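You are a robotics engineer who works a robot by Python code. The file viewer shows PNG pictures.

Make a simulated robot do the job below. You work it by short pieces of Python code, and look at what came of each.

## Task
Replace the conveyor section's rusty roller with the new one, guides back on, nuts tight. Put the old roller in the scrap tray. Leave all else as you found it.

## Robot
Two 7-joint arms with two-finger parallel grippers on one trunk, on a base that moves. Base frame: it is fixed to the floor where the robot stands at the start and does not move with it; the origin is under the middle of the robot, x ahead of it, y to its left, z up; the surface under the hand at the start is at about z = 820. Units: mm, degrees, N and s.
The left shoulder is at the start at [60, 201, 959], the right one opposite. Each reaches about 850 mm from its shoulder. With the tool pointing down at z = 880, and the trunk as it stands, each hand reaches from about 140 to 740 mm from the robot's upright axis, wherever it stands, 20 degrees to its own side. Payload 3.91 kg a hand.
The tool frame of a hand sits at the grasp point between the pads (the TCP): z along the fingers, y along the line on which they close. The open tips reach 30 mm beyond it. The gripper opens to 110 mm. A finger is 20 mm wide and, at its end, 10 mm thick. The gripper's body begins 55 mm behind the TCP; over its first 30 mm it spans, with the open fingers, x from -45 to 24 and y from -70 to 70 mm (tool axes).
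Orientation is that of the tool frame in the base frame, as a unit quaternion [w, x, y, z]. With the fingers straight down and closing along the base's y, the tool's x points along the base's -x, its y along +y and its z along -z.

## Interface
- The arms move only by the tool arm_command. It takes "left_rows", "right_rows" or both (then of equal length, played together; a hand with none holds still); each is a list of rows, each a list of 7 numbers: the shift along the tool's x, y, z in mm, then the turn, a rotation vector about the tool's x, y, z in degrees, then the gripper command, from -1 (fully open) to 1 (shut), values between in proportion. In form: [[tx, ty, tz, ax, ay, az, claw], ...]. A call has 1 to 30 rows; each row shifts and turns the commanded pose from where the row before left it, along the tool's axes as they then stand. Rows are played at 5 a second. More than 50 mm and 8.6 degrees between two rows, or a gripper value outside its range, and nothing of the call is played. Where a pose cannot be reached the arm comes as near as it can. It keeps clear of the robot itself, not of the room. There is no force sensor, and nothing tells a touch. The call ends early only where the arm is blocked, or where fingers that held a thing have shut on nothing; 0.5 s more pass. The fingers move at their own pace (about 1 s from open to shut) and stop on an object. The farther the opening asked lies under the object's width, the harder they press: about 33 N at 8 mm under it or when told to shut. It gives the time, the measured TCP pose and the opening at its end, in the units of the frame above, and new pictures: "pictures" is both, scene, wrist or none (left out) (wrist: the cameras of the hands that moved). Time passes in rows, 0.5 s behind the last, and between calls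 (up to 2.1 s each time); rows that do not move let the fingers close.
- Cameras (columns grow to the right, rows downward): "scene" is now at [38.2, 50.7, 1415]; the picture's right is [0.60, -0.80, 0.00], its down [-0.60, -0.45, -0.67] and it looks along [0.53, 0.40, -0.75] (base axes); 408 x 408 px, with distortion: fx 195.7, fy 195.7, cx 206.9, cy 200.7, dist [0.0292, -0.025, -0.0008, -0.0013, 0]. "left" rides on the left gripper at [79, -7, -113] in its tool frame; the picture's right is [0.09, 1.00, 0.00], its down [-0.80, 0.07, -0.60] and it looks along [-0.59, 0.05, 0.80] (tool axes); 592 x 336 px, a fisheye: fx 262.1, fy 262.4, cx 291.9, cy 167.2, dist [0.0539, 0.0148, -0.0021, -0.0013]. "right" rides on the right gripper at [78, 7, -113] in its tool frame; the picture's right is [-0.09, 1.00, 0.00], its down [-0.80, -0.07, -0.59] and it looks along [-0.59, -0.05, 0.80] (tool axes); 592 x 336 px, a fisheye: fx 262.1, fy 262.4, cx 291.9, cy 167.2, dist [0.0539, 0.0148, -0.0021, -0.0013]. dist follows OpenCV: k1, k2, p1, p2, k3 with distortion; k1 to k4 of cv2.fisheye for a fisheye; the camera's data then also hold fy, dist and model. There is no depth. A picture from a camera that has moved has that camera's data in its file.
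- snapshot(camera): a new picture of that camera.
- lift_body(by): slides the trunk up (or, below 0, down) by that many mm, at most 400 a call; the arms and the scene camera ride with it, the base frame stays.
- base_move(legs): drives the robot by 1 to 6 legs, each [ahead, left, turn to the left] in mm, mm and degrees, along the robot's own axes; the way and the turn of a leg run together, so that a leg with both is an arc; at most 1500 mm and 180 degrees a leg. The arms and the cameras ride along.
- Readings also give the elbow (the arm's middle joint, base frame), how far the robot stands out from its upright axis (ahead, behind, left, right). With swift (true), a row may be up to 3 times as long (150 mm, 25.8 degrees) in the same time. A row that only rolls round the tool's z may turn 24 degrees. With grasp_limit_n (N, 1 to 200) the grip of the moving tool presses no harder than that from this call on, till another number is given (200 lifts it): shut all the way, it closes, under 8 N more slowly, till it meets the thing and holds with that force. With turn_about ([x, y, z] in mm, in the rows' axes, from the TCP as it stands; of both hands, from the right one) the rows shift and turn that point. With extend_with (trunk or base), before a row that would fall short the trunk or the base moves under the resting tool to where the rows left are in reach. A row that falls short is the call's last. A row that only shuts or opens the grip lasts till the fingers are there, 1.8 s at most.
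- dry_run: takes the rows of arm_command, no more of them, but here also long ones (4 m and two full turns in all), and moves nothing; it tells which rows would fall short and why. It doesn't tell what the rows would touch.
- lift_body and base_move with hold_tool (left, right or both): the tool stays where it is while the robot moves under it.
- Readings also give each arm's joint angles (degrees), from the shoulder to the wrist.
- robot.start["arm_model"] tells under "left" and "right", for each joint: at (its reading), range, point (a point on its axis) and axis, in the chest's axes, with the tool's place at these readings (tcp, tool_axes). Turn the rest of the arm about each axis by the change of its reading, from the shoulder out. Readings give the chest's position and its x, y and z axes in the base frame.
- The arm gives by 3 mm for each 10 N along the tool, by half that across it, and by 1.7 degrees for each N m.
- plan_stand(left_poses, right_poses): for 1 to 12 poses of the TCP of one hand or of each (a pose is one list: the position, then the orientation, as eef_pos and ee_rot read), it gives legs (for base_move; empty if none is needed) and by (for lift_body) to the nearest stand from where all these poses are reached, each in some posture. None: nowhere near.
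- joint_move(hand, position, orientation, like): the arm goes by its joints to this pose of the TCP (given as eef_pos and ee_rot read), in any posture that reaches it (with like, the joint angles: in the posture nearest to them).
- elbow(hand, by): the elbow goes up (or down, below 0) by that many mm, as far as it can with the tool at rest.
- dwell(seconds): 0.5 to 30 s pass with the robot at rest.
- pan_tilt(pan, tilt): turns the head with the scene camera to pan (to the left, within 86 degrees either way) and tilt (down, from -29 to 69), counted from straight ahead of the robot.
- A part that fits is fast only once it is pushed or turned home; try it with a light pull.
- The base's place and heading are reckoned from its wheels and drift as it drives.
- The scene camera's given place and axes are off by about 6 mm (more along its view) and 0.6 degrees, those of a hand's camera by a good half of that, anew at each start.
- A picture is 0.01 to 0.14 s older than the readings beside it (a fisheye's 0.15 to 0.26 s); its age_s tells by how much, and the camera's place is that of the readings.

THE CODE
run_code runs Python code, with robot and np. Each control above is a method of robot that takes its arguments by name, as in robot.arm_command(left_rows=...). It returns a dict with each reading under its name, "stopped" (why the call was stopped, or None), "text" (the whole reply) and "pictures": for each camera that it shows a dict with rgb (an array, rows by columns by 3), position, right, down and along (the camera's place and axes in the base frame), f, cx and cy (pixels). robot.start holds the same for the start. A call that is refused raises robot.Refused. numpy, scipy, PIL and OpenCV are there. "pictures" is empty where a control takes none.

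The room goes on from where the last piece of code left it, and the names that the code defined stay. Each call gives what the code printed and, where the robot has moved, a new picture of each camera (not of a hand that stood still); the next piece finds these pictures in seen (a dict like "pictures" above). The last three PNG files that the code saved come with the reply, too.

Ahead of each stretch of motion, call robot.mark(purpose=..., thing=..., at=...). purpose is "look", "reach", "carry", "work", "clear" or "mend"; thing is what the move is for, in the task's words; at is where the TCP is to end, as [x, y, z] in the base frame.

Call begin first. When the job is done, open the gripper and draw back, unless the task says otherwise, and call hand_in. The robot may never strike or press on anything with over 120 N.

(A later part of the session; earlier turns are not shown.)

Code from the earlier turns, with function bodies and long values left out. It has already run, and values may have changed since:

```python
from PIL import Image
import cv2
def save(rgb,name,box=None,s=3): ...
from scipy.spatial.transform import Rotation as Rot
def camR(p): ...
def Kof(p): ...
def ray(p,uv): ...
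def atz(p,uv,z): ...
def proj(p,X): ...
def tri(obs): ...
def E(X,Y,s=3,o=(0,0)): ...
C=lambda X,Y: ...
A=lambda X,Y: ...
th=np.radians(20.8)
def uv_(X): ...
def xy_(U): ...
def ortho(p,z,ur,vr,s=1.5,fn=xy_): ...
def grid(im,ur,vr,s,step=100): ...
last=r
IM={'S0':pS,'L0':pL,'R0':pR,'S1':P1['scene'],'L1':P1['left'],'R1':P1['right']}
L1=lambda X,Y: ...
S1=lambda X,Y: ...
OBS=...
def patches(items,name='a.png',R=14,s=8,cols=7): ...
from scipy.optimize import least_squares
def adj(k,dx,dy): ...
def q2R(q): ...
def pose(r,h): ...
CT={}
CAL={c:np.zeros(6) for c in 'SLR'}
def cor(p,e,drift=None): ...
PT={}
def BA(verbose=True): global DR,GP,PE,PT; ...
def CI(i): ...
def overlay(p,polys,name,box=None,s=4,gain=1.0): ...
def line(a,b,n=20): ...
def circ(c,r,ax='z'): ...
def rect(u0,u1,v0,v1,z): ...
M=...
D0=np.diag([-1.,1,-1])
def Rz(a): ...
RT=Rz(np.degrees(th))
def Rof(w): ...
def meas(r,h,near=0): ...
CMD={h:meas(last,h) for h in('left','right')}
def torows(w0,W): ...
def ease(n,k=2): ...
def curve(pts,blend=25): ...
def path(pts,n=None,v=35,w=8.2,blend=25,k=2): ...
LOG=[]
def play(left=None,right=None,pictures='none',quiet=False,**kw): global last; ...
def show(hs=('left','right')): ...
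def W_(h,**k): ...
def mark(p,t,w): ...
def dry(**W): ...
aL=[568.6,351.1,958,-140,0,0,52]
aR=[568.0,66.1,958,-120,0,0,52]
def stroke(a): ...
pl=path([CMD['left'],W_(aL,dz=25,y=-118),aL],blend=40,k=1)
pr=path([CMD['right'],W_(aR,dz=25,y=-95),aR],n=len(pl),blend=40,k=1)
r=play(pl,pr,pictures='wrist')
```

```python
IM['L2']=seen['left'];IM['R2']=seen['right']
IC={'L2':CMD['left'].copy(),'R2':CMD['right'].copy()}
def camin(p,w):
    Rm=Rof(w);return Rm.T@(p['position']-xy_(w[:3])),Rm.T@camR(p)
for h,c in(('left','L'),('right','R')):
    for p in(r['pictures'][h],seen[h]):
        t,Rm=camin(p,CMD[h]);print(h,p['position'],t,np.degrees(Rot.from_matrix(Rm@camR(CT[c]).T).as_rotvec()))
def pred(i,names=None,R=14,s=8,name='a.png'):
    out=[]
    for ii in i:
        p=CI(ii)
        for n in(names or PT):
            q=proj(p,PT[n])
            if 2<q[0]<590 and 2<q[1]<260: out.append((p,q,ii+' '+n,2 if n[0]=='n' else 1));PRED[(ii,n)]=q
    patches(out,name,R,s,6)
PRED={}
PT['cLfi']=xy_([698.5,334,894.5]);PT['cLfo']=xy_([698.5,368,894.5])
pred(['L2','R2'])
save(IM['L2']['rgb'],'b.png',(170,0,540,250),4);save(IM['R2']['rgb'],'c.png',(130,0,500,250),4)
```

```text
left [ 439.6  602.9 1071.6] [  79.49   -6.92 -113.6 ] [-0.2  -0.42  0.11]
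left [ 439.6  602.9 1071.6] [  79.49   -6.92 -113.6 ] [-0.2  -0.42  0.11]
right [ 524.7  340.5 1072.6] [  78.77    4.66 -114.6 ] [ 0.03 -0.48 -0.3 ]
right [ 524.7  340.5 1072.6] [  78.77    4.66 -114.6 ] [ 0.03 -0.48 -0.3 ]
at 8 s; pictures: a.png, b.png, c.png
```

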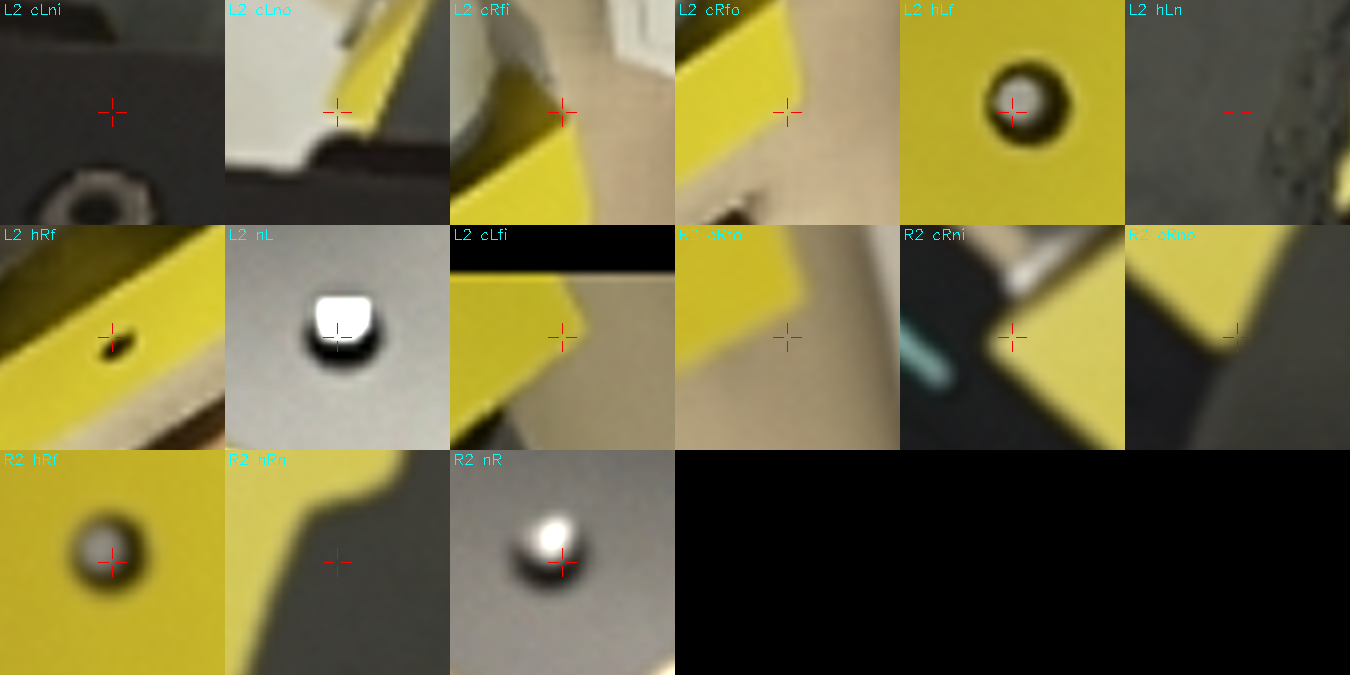

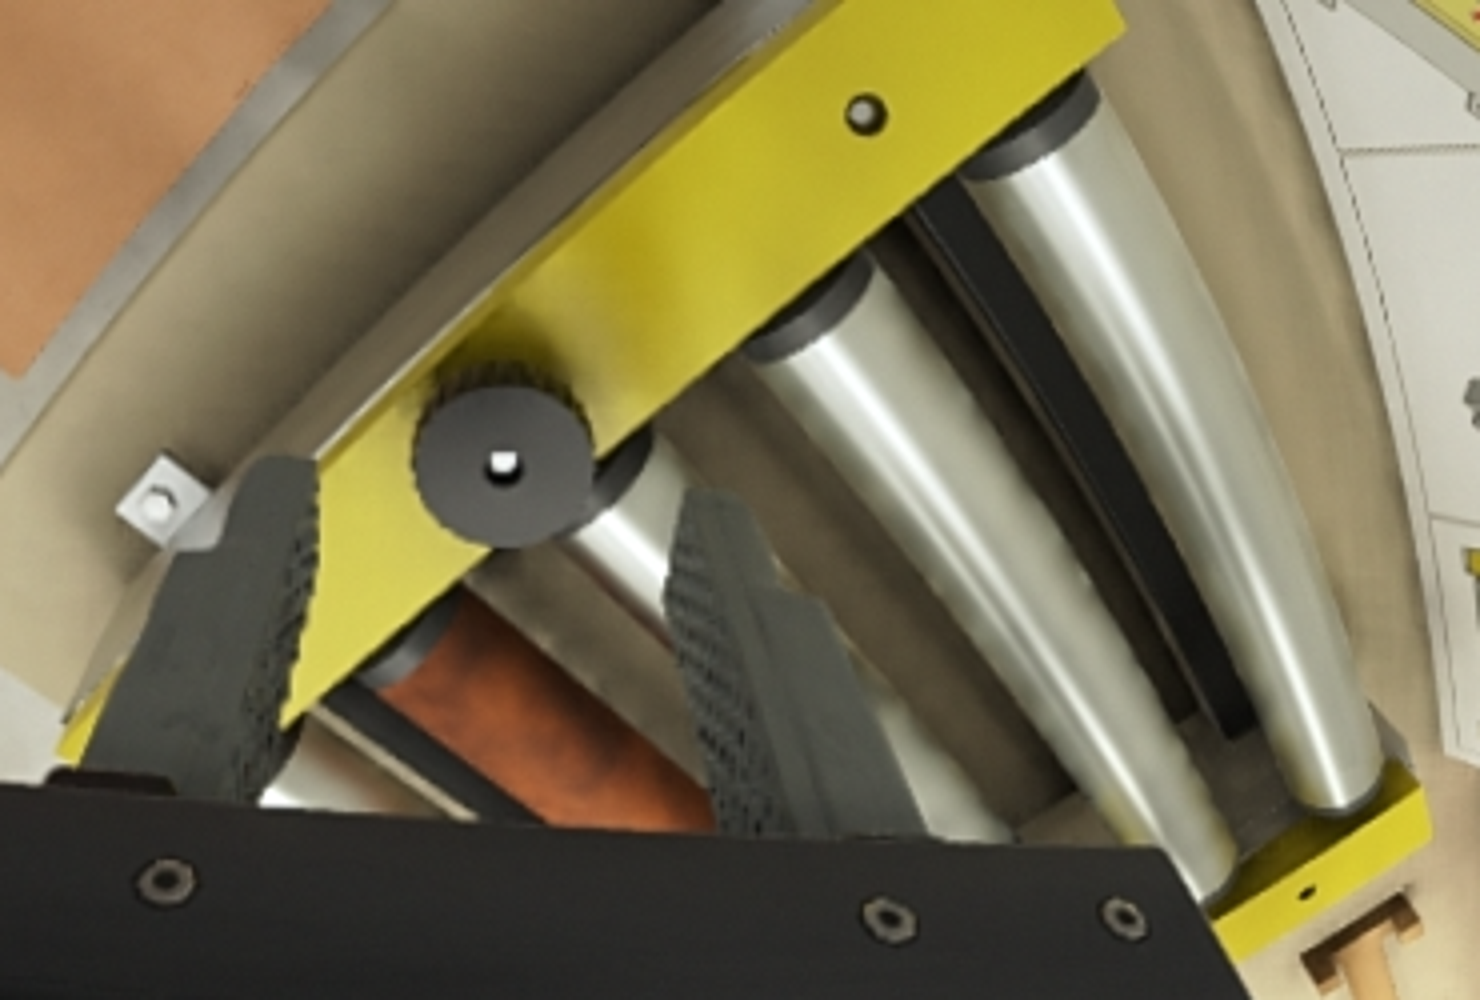

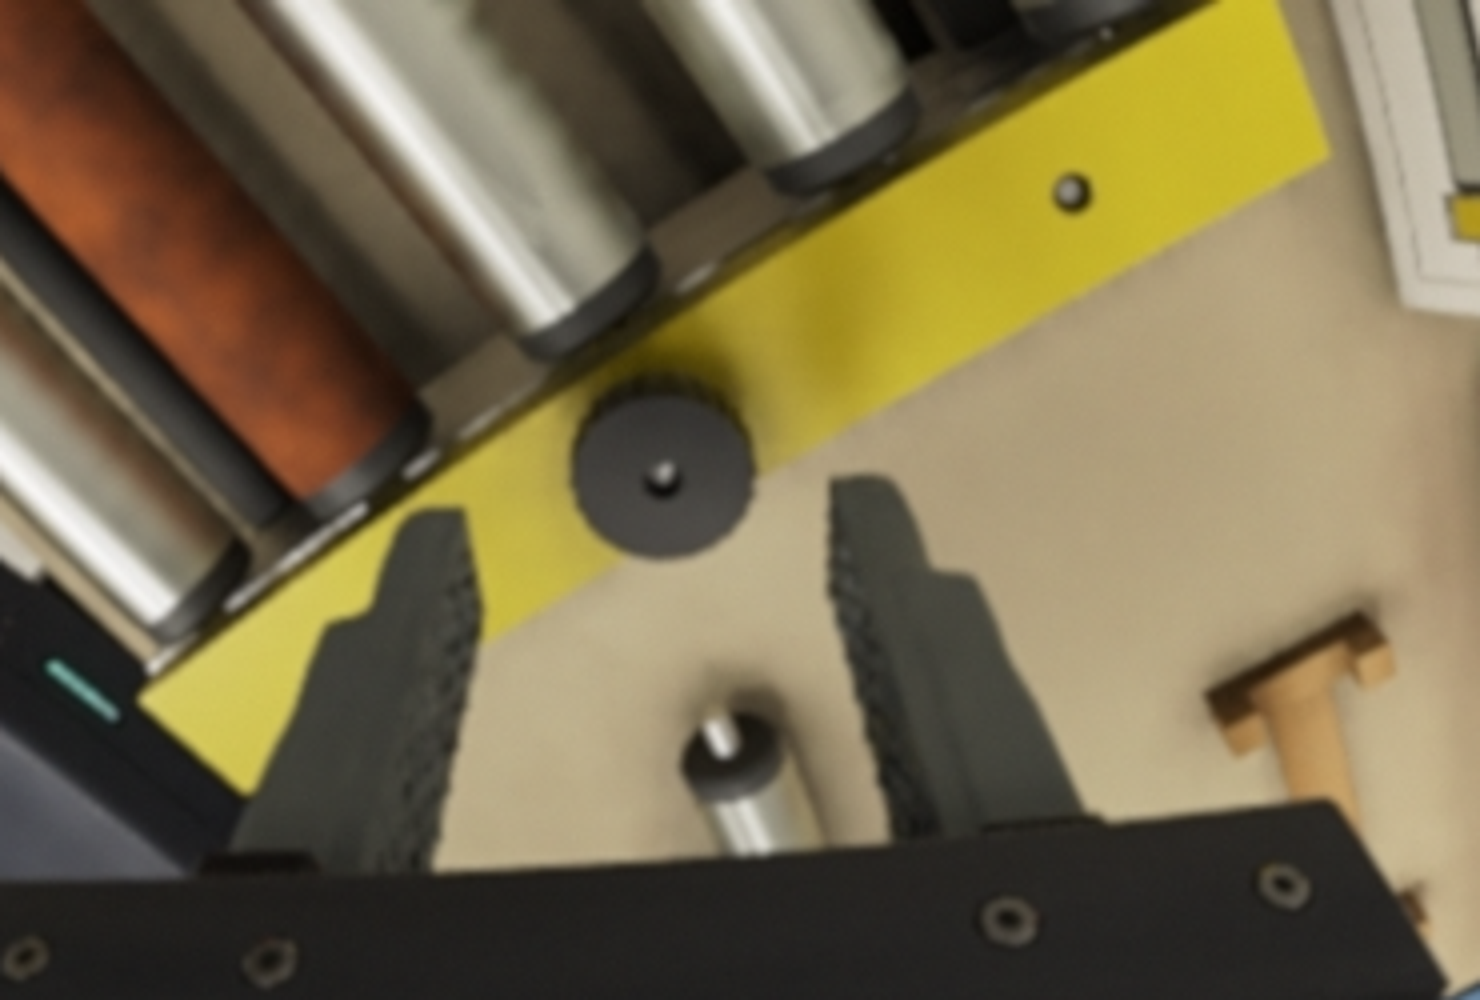

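```python
def put(i,n,X,Y,R=14,s=8):
    w=2*R*s+1; OBS[(i,n)]=tuple(PRED[(i,n)]+(np.array([X%w,Y%w])-R*s)/s)
put('L2','cRfi',572,121);put('L2','cRfo',805,100);put('L2','hLf',1028,104);put('L2','hRf',117,346);put('L2','nL',343,334);put('L2','cLfi',590,330);put('L2','cLno',322,107)
put('R2','cRfo',810,301);put('R2','cRni',983,347);put('R2','hRf',109,553);put('R2','nR',550,552)
BA()
for i,n in(('L2','nL'),('R2','nR')):
    p=CI(i);c=cor(CT[i[0]],CAL[i[0]])
    print(n,'in tool',c['position']+camR(c)@camR(p).T@(PT[n]-p['position']),PE[i])
```

```text
L0 rms 0.33 []
L1 rms 0.20 []
L2 rms 0.23 []
R0 rms 0.33 []
R1 rms 0.25 []
R2 rms 0.38 []
S0 rms 0.28 []
S1 rms 0.28 []
L grip [[0.1, -0.2], [-0.1, -0.4], [-0.1, 0.2], [-0.1, 0.5], [-0.4, -0.3], [1.0, -1.9], [0.1, 0.0], [-0.2, 0.3]]
R grip [[-0.1, 0.2], [-0.1, 0.5], [-0.1, -0.3], [-0.0, -0.4], [-0.4, 0.0], [0.2, 0.5], [0.3, 0.3], [-0.8, 0.0]]
{'S': array([-3.22,  0.5 , 13.2 , -0.11,  0.15,  0.14]), 'L': array([-2.38,  0.93,  0.94, -0.26,  0.05, -0.08]), 'R': array([-2.4 , -2.08,  3.45, -0.08,  0.39,  0.07])} sd [0.33 0.86 1.25 0.14 0.08 0.07 0.27 0.87 1.25 0.14 0.1  0.07] drift [-0.3   1.99 -0.23] grip [ 24.    45.66 -65.98  23.86  25.08 -65.85   9.6   28.26   1.06]
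cLfi [534.45 560.41 897.12] uv [698.62 334.1  897.12] sd [0.63 0.55 1.69]
cLni [291.78 468.57 895.88] uv [439.16 334.42 895.88] sd [0.65 0.45 1.94]
cLno [279.38 500.24 895.98] uv [438.81 368.43 895.98] sd [0.48 0.4  1.56]
cRfi [622.38 326.18 896.86] uv [697.64  83.91 896.86] sd [0.69 0.58 1.63]
cRfo [634.5  294.36 896.62] uv [697.68  49.86 896.62] sd [0.71 0.48 1.64]
cRni [379.81 234.96 895.83] uv [438.49  84.78 895.83] sd [0.51 0.52 1.48]
cRno [391.77 202.84 895.12] uv [438.27  50.5  895.12] sd [0.66 0.62 1.57]
hLf [485.28 559.58 895.83] uv [652.36 350.78 895.83] sd [0.46 0.52 1.68]
hLn [329.93 501.31 894.42] uv [486.45 351.48 894.42] sd [0.48 0.62 1.68]
hRf [584.7  293.78 896.44] uv [650.91  67.   896.44] sd [0.5  0.42 1.6 ]
hRn [430.5  235.29 895.04] uv [486.    67.08 895.04] sd [0.44 0.44 1.52]
nL [407.23 530.27 912.65] uv [569.   351.1  912.65] sd [0.38 0.43 1.51]
nR [507.52 264.49 913.36] uv [568.37  67.03 913.36] sd [0.36 0.39 1.5 ]
nL in tool [ 0.92  0.89 47.68] [ 0.05  0.01  0.18 -0.    0.03 -0.07]
nR in tool [ 1.99  2.63 46.44] [ 0.21 -0.19  0.43  0.03  0.04  0.02]
at 8 s; pictures: none, as the robot has not moved
```

```python
def toolpose(p,c):
    # p: corrected picture
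    k=cor(CT[c],CAL[c]);Rm=camR(p)@camR(k).T;return p['position']-Rm@k['position'],Rm
for h,i in(('left','L2'),('right','R2')):
    t,Rm=toolpose(CI(i),i[0]);print(uv_(t),CMD[h],(RT.T@Rm)[:,2]*57.3)
    CMD[h][:3]=uv_(t);CMD[h][4:6]=[-.25,.15]
NL=np.array([569.0,351.1,929.0,-160,0,0,46]);NR=np.array([568.4,67.0,929.4,-132,0,0,46])
mark('reach','the guides\' nuts',NR)
pl=path([CMD['left'],NL],v=14,k=1);pr=path([CMD['right'],NR],n=len(pl),v=14,k=1)
r=play(pl,pr,pictures='wrist');IM['L3']=r['pictures']['left'];IM['R3']=r['pictures']['right']
r=play([W_('left',o=0)],[W_('right',o=0)],pictures='wrist');IM['L4']=r['pictures']['left'];IM['R4']=r['pictures']['right']
def side(ids,box=(220,90,380,215),s=5,name='a.png',cols=2,g=1.4):
    T=[]
    for i in ids:
        p=IM[i] if isinstance(i,str) else i
        t=cv2.resize(p['rgb'][box[1]:box[3],box[0]:box[2]],None,fx=s,fy=s,interpolation=cv2.INTER_CUBIC);t=(255*(t/255.)**(1/g)).astype(np.uint8)
        if isinstance(i,str): cv2.putText(t,i,(4,18),0,.6,(255,0,0),2)
        T.append(t)
    while len(T)%cols: T.append(np.zeros_like(T[0]))
    Image.fromarray(np.vstack([np.hstack(T[i:i+cols]) for i in range(0,len(T),cols)])).save(name)
side(['L3','R3','L4','R4'])
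for i in['L3','R3','L4','R4']: print(i,uv_(toolpose(CI(i),i[0])[0]))
```

```text
[567.88 351.53 960.34] [ 568.6  351.1  958.  -140.     0.     0.    52. ] [ -0.2   -0.42 -57.3 ]
[565.26  66.93 959.81] [ 568.    66.1  958.  -120.     0.     0.    52. ] [ -0.2  -0.4 -57.3]
l t 9.6 at [ 567.42  352.69  927.4  -160.09   -0.     -0.34   45.9 ] err [-1.58  1.59 -1.6  -0.09 -0.   -0.34] j [24.6, 20.8, 18.1, 89.0, -28.0, 70.2, -158.5]
r t 9.6 at [ 567.6    65.08  930.6  -131.83    0.22    0.05   45.8 ] err [-0.8  -1.92  1.2   0.17  0.22  0.05] j [-57.0, 50.0, -34.5, 75.7, 9.2, 70.8, 158.7]
l t 10.5 at [ 568.4   350.18  928.   -160.09    0.34   -0.12   29.2 ] err [-0.6  -0.92 -1.   -0.09  0.34 -0.12] j [24.4, 20.9, 18.1, 88.9, -28.3, 70.4, -158.2]
r t 10.5 at [ 567.36   65.28  930.7  -131.83    0.17    0.28   29.2 ] err [-1.04 -1.72  1.3   0.17  0.17  0.28] j [-57.0, 50.2, -34.4, 75.4, 9.2, 71.2, 158.8]
L3 [567.77 352.61 927.44]
R3 [568.81  66.39 930.23]
L4 [569.15 352.46 928.8 ]
R4 [568.08  67.17 930.44]
at 11 s; pictures: scene, right, left, a.png
```

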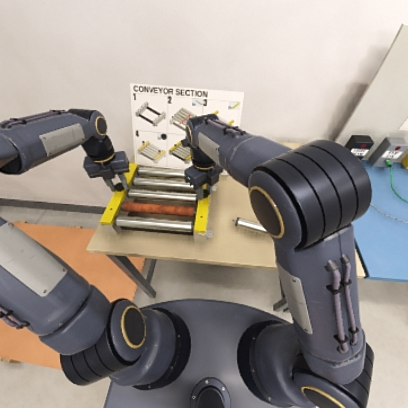

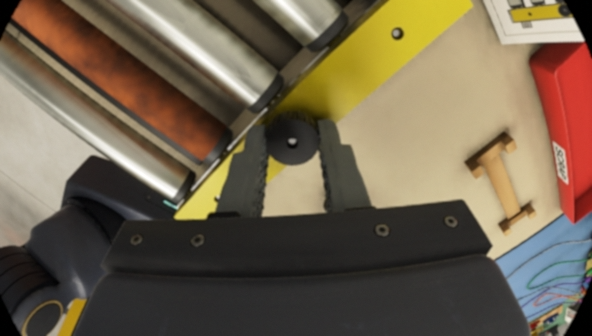

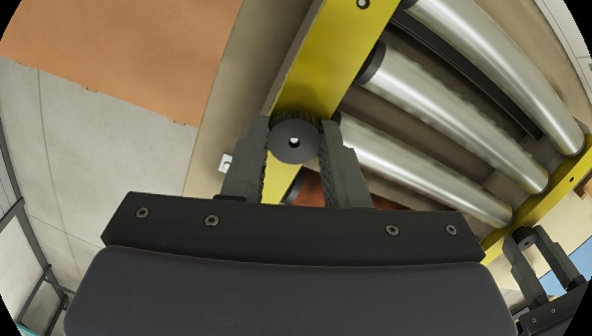

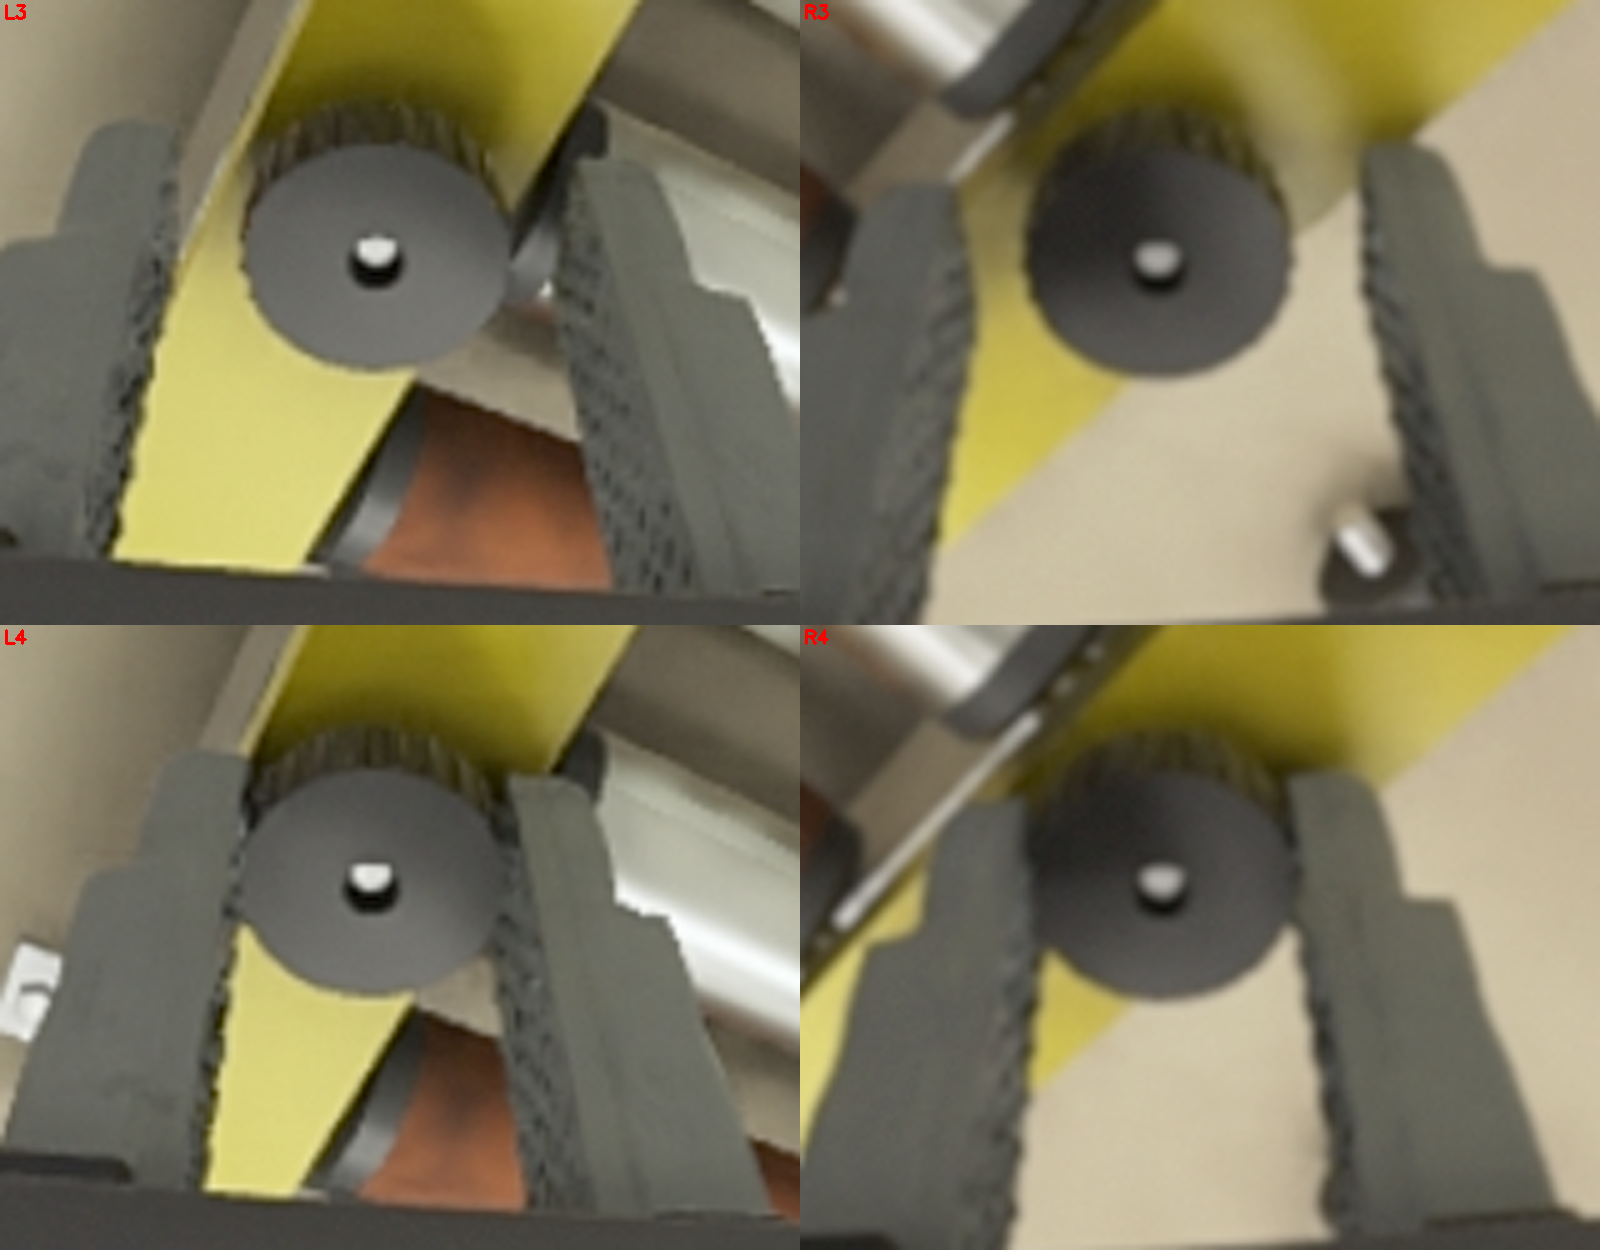

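```python
def roll(h,dy,dz=0,w=23.5,n=None,k=1): return path([CMD[h],W_(h,dy=dy,dz=dz)],w=w,k=k,n=n)
mark('work','unscrew the nuts',NR)
try:
    r=play(roll('left',320,1.0),roll('right',320,1.0),pictures='wrist')
except robot.Refused as e:
    print(e); r=play(roll('left',320),roll('right',320),pictures='wrist')
IM['L5']=r['pictures']['left'];IM['R5']=r['pictures']['right']
side(['L4','R4','L5','R5'])
for i in['L5','R5']: print(i,uv_(toolpose(CI(i),i[0])[0]))
```

```text
l t 13.9 at [568.71 351.56 928.8  160.35  -0.04  -0.11  29.1 ] err [-0.29  0.46 -1.2   0.35 -0.04 -0.11] j [-14.7, 23.1, -34.7, 88.7, -6.7, 65.8, 145.6]
r t 13.9 at [567.39  65.91 930.7  188.52  -0.06   0.47  29.2 ] err [-1.01 -1.09  0.3   0.52 -0.06  0.47] j [-17.7, 50.4, 35.0, 75.1, -40.6, 80.7, -129.0]
L5 [568.97 352.02 929.28]
R5 [567.7   68.68 931.15]
at 14 s; pictures: scene, right, left, a.png
```

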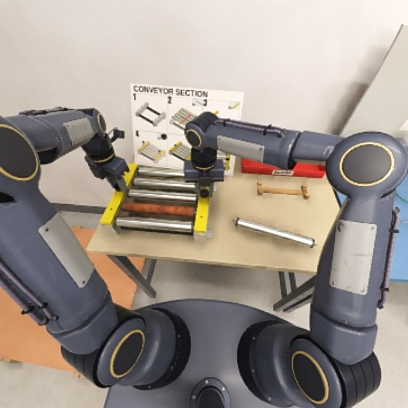

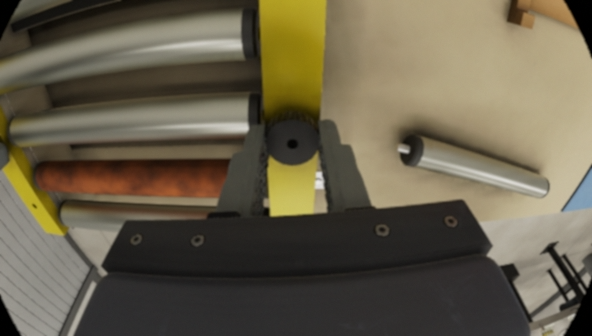

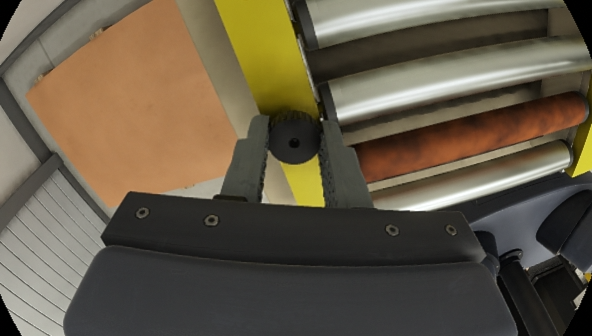

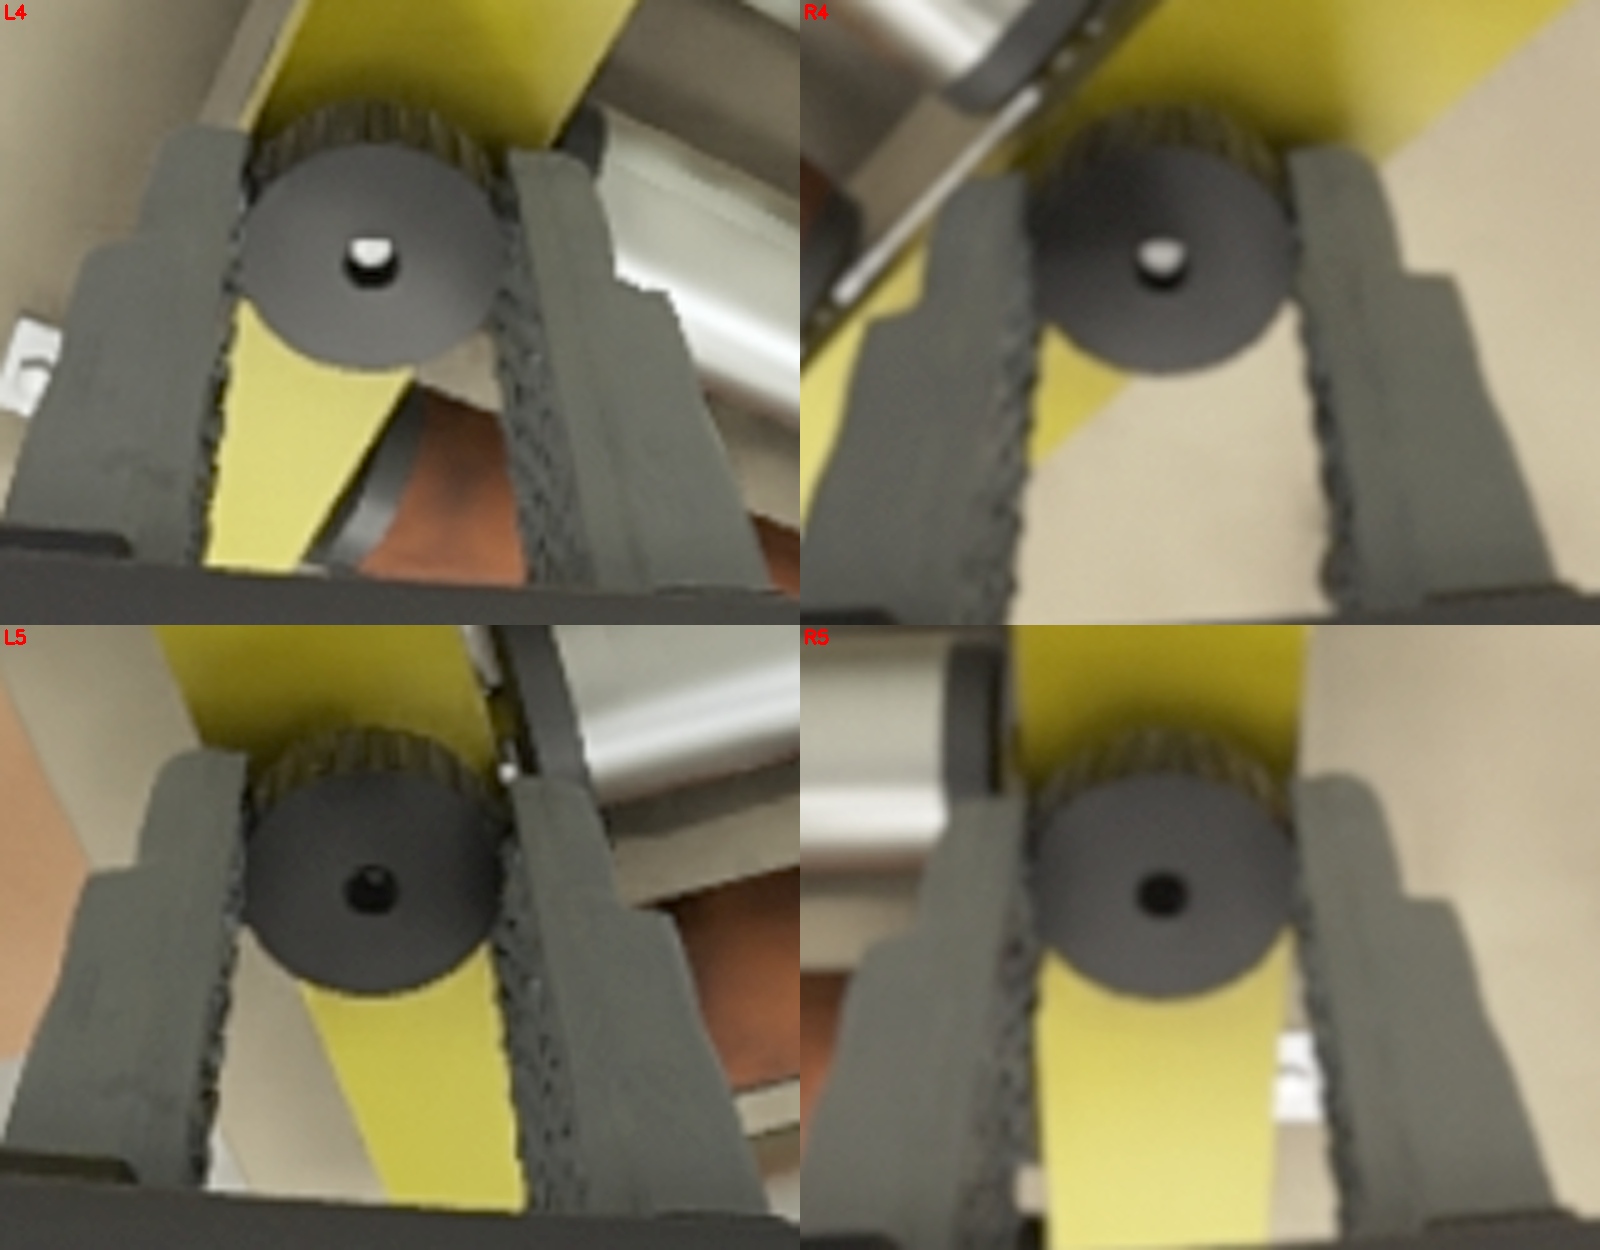

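```python
from scipy.ndimage import map_coordinates,gaussian_filter
def feat(p):
    g=np.log(p['rgb'].astype(float)+12)
    return [gaussian_filter(x,1.0)-gaussian_filter(x,5) for x in(g[...,1],g[...,1]-g[...,2])]
def surf(side_):
    v0=351.1 if side_=='L' else 67.0;sg=-1 if side_=='L' else 1;P=[]
    for u in np.arange(436,702,1.5):
        for dv in np.arange(-19,19,1.0): P.append([u,v0+dv,895.6])
    for k in range(-2,3):
        for a in np.radians(np.arange(-50,51,6)):
            for dv in np.arange(20,34,1.): P.append([568.6+54*k+16*np.sin(a),v0+sg*dv,875+16*np.cos(a)])
    return xy_(np.array(P).T).T
SURF={c:surf(c) for c in'LR'}
def hmask(q,hw=28):
    x=np.abs(q[:,0]-293);y=q[:,1]
    return (y>3)&(y<185)&(x<250)&~((y>104)&(x<hw+26+(y-110)*.45))
def relmove(pa,pb,c,hw=28,X=None):
    p=cor(pa,CAL[c]);X=SURF[c] if X is None else X;q=proj(p,X);m=hmask(q,hw);X=X[m];q=q[m]
    Fa,Fb=feat(pa),feat(pb);a=np.concatenate([map_coordinates(f,q.T[::-1],order=1) for f in Fa])
    t0=toolpose(p,c)[0]
    def f(x):
        Y=(X-t0-RT@x[:3])@Rot.from_rotvec(RT@np.radians(x[3:])).as_matrix()+t0
        q=proj(p,Y);return np.r_[(np.concatenate([map_coordinates(f,q.T[::-1],order=1,mode='nearest') for f in Fb])-a)/.15,x[3:]/[.15,.15,.5]]
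    best=min((least_squares(f,[0.01,0.01,z,0.01,0.01,0.01],diff_step=None,loss='soft_l1') for z in(-2,0.01,2,4)),key=lambda s:s.cost)
    return best.x
mark('work','unscrew the nuts',NR)
def rewind(hs,dz,dy=-320):
    return {h:[W_(h,o=40)]+path([W_(h,o=40),W_(h,o=40,dy=dy,dz=dz)],w=23.5,k=1)+[W_(h,o=0,dy=dy,dz=dz)] for h in hs}
B2=('left','right')
r=play(**rewind(B2,0),pictures='wrist');IM['L6']=r['pictures']['left'];IM['R6']=r['pictures']['right']
for c in'LR': print(c,relmove(IM[c+'4'],IM[c+'6'],c))
def unscrew(h,dy=320,pull=3.):
    P=roll(h,dy,dy/360);n=len(P)
    return [W_(w,dz=pull*(i+1)/n) for i,w in enumerate(P)]
r=play(unscrew('left'),unscrew('right'),pictures='wrist');IM['L7']=r['pictures']['left'];IM['R7']=r['pictures']['right']
for c in'LR': print(c,relmove(IM[c+'5'],IM[c+'7'],c))
side(['L6','R6','L7','R7'])
```

```text
l t 18.7 at [ 567.64  351.    929.8  -160.09    0.11   -0.23   29.8 ] err [-1.36 -0.1  -0.2  -0.09  0.11 -0.23] j [24.4, 20.6, 18.1, 89.1, -28.1, 70.5, -158.2]
r t 18.7 at [ 569.61   66.14  930.7  -131.99   -0.05    0.22   29.7 ] err [ 1.21 -0.86  0.3   0.01 -0.05  0.22] j [-56.8, 50.2, -34.2, 75.1, 9.1, 71.3, 159.1]
L [-0.93 -0.38  1.42 -0.05  0.   -0.02]
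R [ 1.08  1.23  0.2  -0.02 -0.01 -0.2 ]
l t 22.1 at [568.22 351.96 931.   160.     0.04   0.11  29.8 ] err [-0.78  0.86 -2.89  0.    0.04  0.11] j [-14.5, 22.7, -34.1, 88.8, -7.5, 66.3, 145.9]
r t 22.1 at [567.87  66.05 929.9  188.38   0.01   0.11  29.7 ] err [-0.53 -0.95 -4.39  0.38  0.01  0.11] j [-17.6, 50.2, 35.1, 75.4, -40.7, 80.4, -128.9]
L [-1.11  0.87  0.9  -0.19  0.   -2.26]
R [ 1.64  0.2  -0.01 -0.02 -0.   -2.41]
at 22 s; pictures: scene, a.png
```

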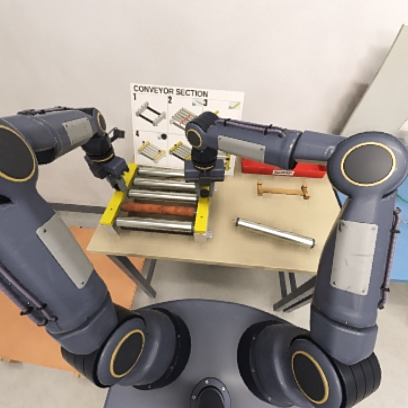

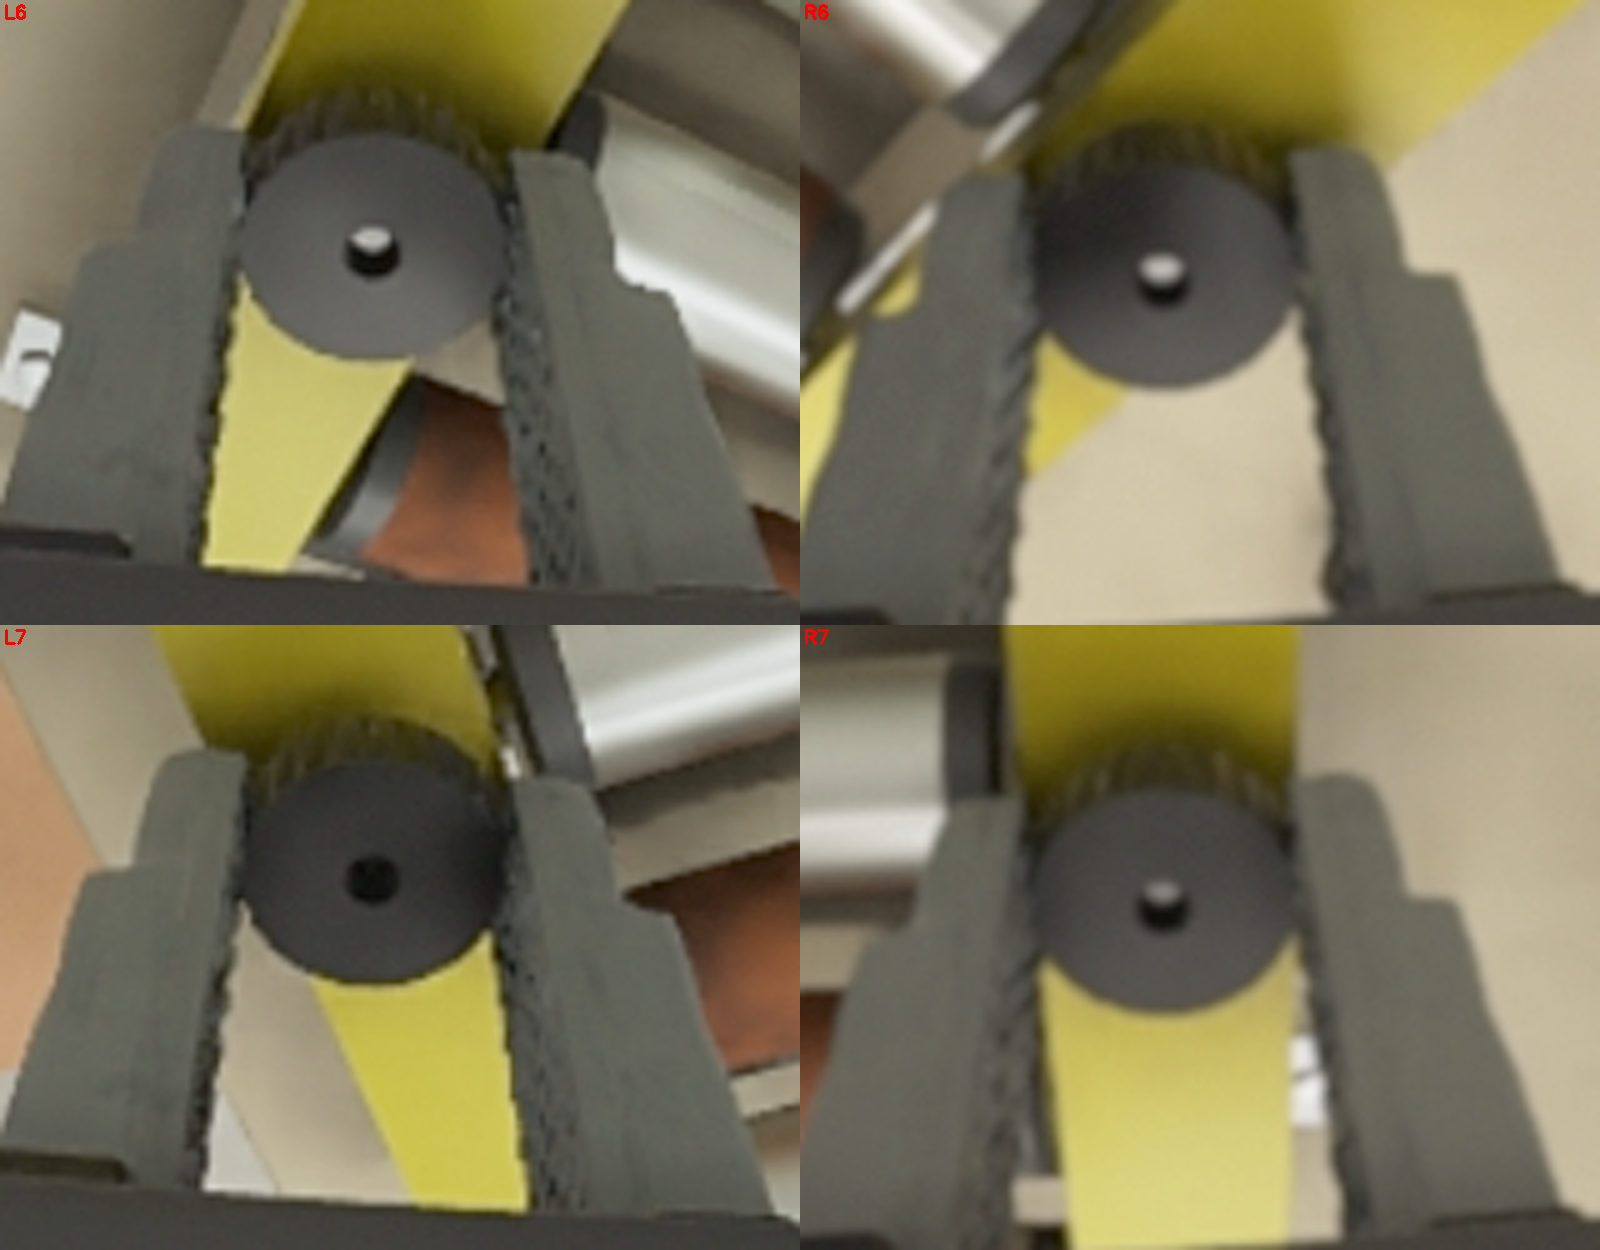

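```python
def snap(n,hs=B2):
    for h in hs: IM[h[0].upper()+str(n)]=robot.snapshot(camera=h)['pictures'][h]
snap(8)
for c in'LR': print(c,relmove(IM[c+'5'],IM[c+'8'],c),relmove(IM[c+'7'],IM[c+'8'],c),IM[c+'5']['age_s'],IM[c+'7']['age_s'],uv_(toolpose(CI(c+'8'),c)[0]))
side(['L4','R4','L6','R6','L8','R8'],box=(278,130,308,156),s=14,g=2)
for r_,c_ in LOG: print(r_['t'],r_['chest position'],r_['robot x, y, heading'])
```

```text
L [-1.09  0.86  1.03 -0.19  0.   -2.25] [ 0.03  0.    0.15  0.   -0.   -0.  ] 0.199 0.199 [569.15 353.15 929.51]
R [ 1.64  0.2   0.01 -0.02 -0.   -2.4 ] [ 0.06  0.01  0.04 -0.    0.   -0.  ] 0.213 0.212 [569.98  67.99 930.25]
8.1 [96.0, 39.2, 958.6] [96.5, 38.2, 20.7]
9.6 [96.0, 39.2, 958.7] [96.5, 38.2, 20.7]
10.5 [96.1, 38.9, 958.6] [96.5, 38.2, 20.7]
13.9 [96.1, 39.0, 958.9] [96.4, 38.2, 20.7]
18.7 [96.1, 39.3, 958.8] [96.5, 38.2, 20.7]
22.1 [96.9, 39.9, 958.5] [96.4, 38.2, 20.7]
at 22 s; pictures: a.png
```

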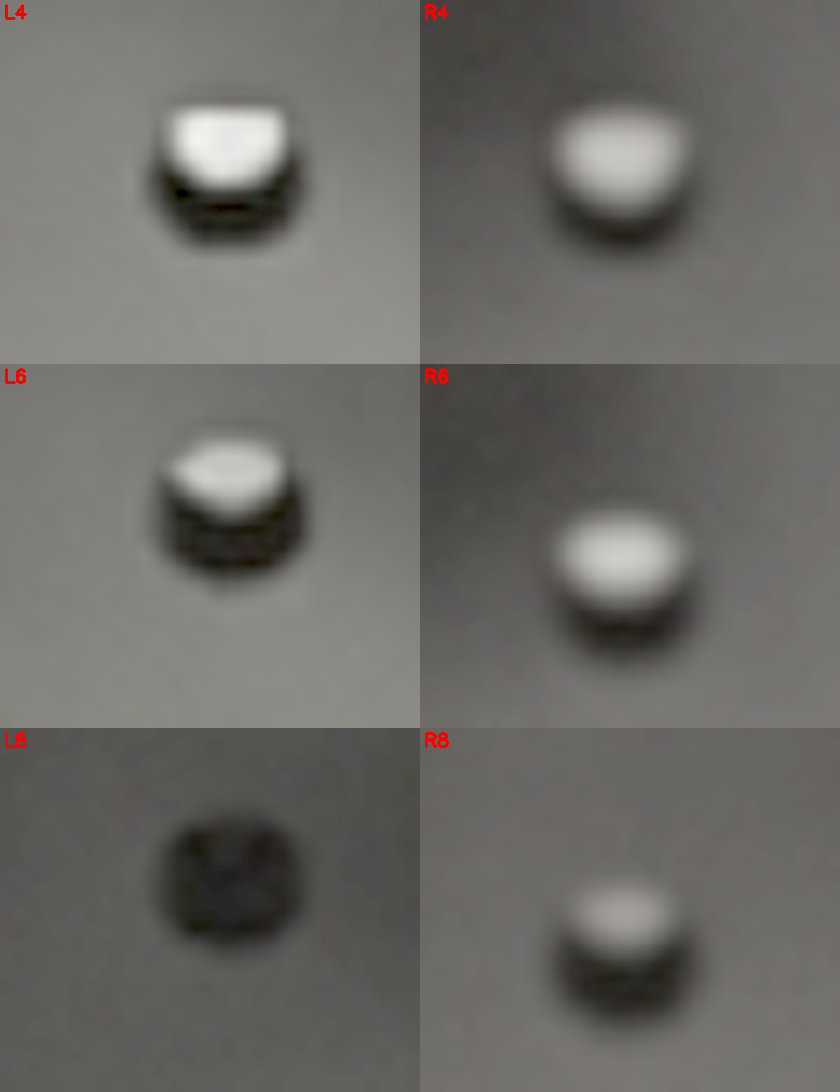

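```python
def tcam(c): return cor(CT[c],CAL[c])
def nutxy(p,c,z=16.):
    k=tcam(c);g=gaussian_filter(np.log(p['rgb'].astype(float).mean(2)+8),.6)
    t=np.radians(np.arange(0,360,12));t2=np.radians(np.arange(125,236,5));best=[]
    def ring(x,y,r,t): return map_coordinates(g,proj(k,np.c_[x+r*np.cos(t),y+r*np.sin(t),z+0*t]).T[::-1],order=1)
    for x in np.arange(-6,6.01,.2):
        for y in np.arange(-3,3.01,.2):
            s=np.minimum(np.abs(ring(x,y,3.4,t)-ring(x,y,2.6,t)),.5).mean()+np.abs(ring(x,y,15.1,t2)-ring(x,y,14.3,t2)).mean()
            best.append((s,x,y))
    return np.array(max(best)[1:])
for i in['L3','L4','L5','L6','L8','R3','R4','R5','R6','R8']: print(i,nutxy(IM[i],i[0]))
mark('work','unscrew the nuts',NR)
def rewind(hs,d,dy=-320):
    o={}
    for h in hs:
        a=W_(h,o=40);b=W_(a,dy=dy,du=d[h][0],dv=d[h][1],dz=d[h][2]);o[h]=[a]+path([a,b],w=23.5,k=1)+[W_(b,o=0)]
    return o
r=play(**rewind(B2,{'left':(.6,.3,-3.3),'right':(-.7,-.8,-2.7)}));snap(9)
for c in'LR': print(c,relmove(IM[c+'4'],IM[c+'9'],c),nutxy(IM[c+'9'],c))
```

```text
L3 [0. 0.]
L4 [-0.2 -0.4]
L5 [-0.4 -0.2]
L6 [ 1.2 -0.4]
L8 [ 1.2 -0.2]
R3 [ 2.4 -0.2]
R4 [2.6 0.2]
R5 [2.4 0. ]
R6 [0.8 0. ]
R8 [0.6 0. ]
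l t 26.9 at [ 568.67  351.47  930.9  -160.3     0.12    0.11   29.2 ] err [-0.93  0.07  0.31 -0.3   0.12  0.11] j [24.3, 20.8, 18.2, 88.6, -28.0, 71.2, -158.5]
r t 26.9 at [ 567.39   65.37  931.2  -131.99    0.25   -0.06   29.8 ] err [-0.31 -0.83 -0.39  0.01  0.25 -0.06] j [-57.1, 49.9, -34.5, 75.6, 9.3, 70.9, 158.8]
L [-0.77 -0.25  3.23 -0.02  0.02 -0.16] [ 1.4 -0.2]
R [ 0.12  0.32  1.21 -0.01 -0.02 -0.07] [2.  0.2]
at 27 s; pictures: scene, right, left
```

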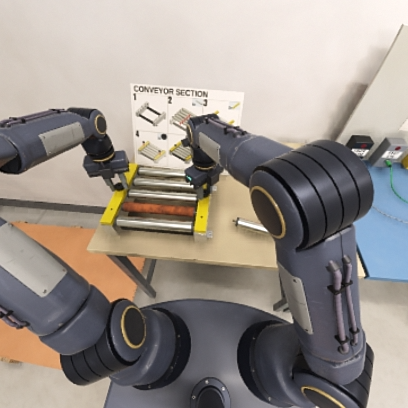

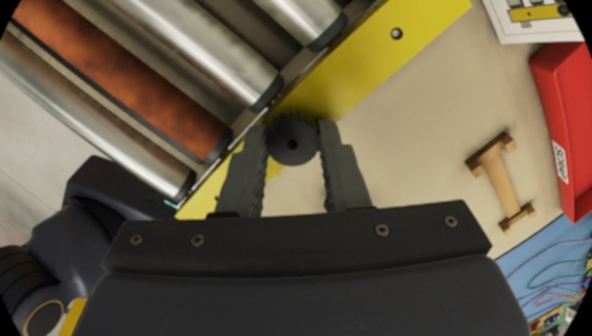

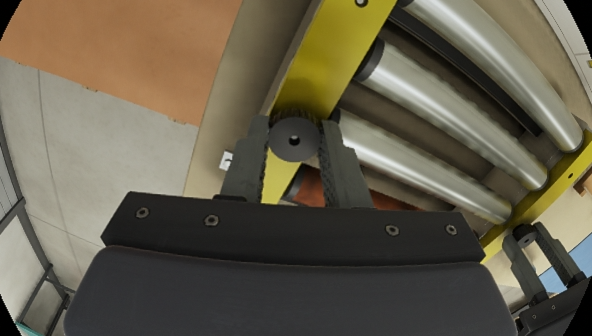

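```python
mark('work','unscrew the nuts',NR)
r=play(unscrew('left'),unscrew('right'));snap(10)
for c in'LR': print(c,relmove(IM[c+'8'],IM[c+'10'],c),nutxy(IM[c+'10'],c),uv_(toolpose(CI(c+'10'),c)[0]))
side(['L9','R9','L10','R10'])
```

```text
l t 30.3 at [568.23 351.42 932.3  160.35   0.15   0.07  29.2 ] err [-1.37  0.02 -2.18  0.35  0.15  0.07] j [-14.6, 22.7, -33.9, 88.5, -7.7, 66.7, 146.5]
r t 30.3 at [567.1   66.56 932.4  188.27   0.16   0.44  29.7 ] err [-0.6   0.36 -3.08  0.27  0.16  0.44] j [-17.6, 50.0, 34.9, 75.3, -40.3, 80.5, -129.1]
L [ 0.2  -1.07  1.73  0.44  0.03  4.14] [ 1.2 -0.2] [570.   351.34 931.69]
R [-1.85 -0.33  1.69  0.02  0.    4.16] [1.8 0. ] [568.93  68.48 931.77]
at 30 s; pictures: scene, right, left, a.png
```

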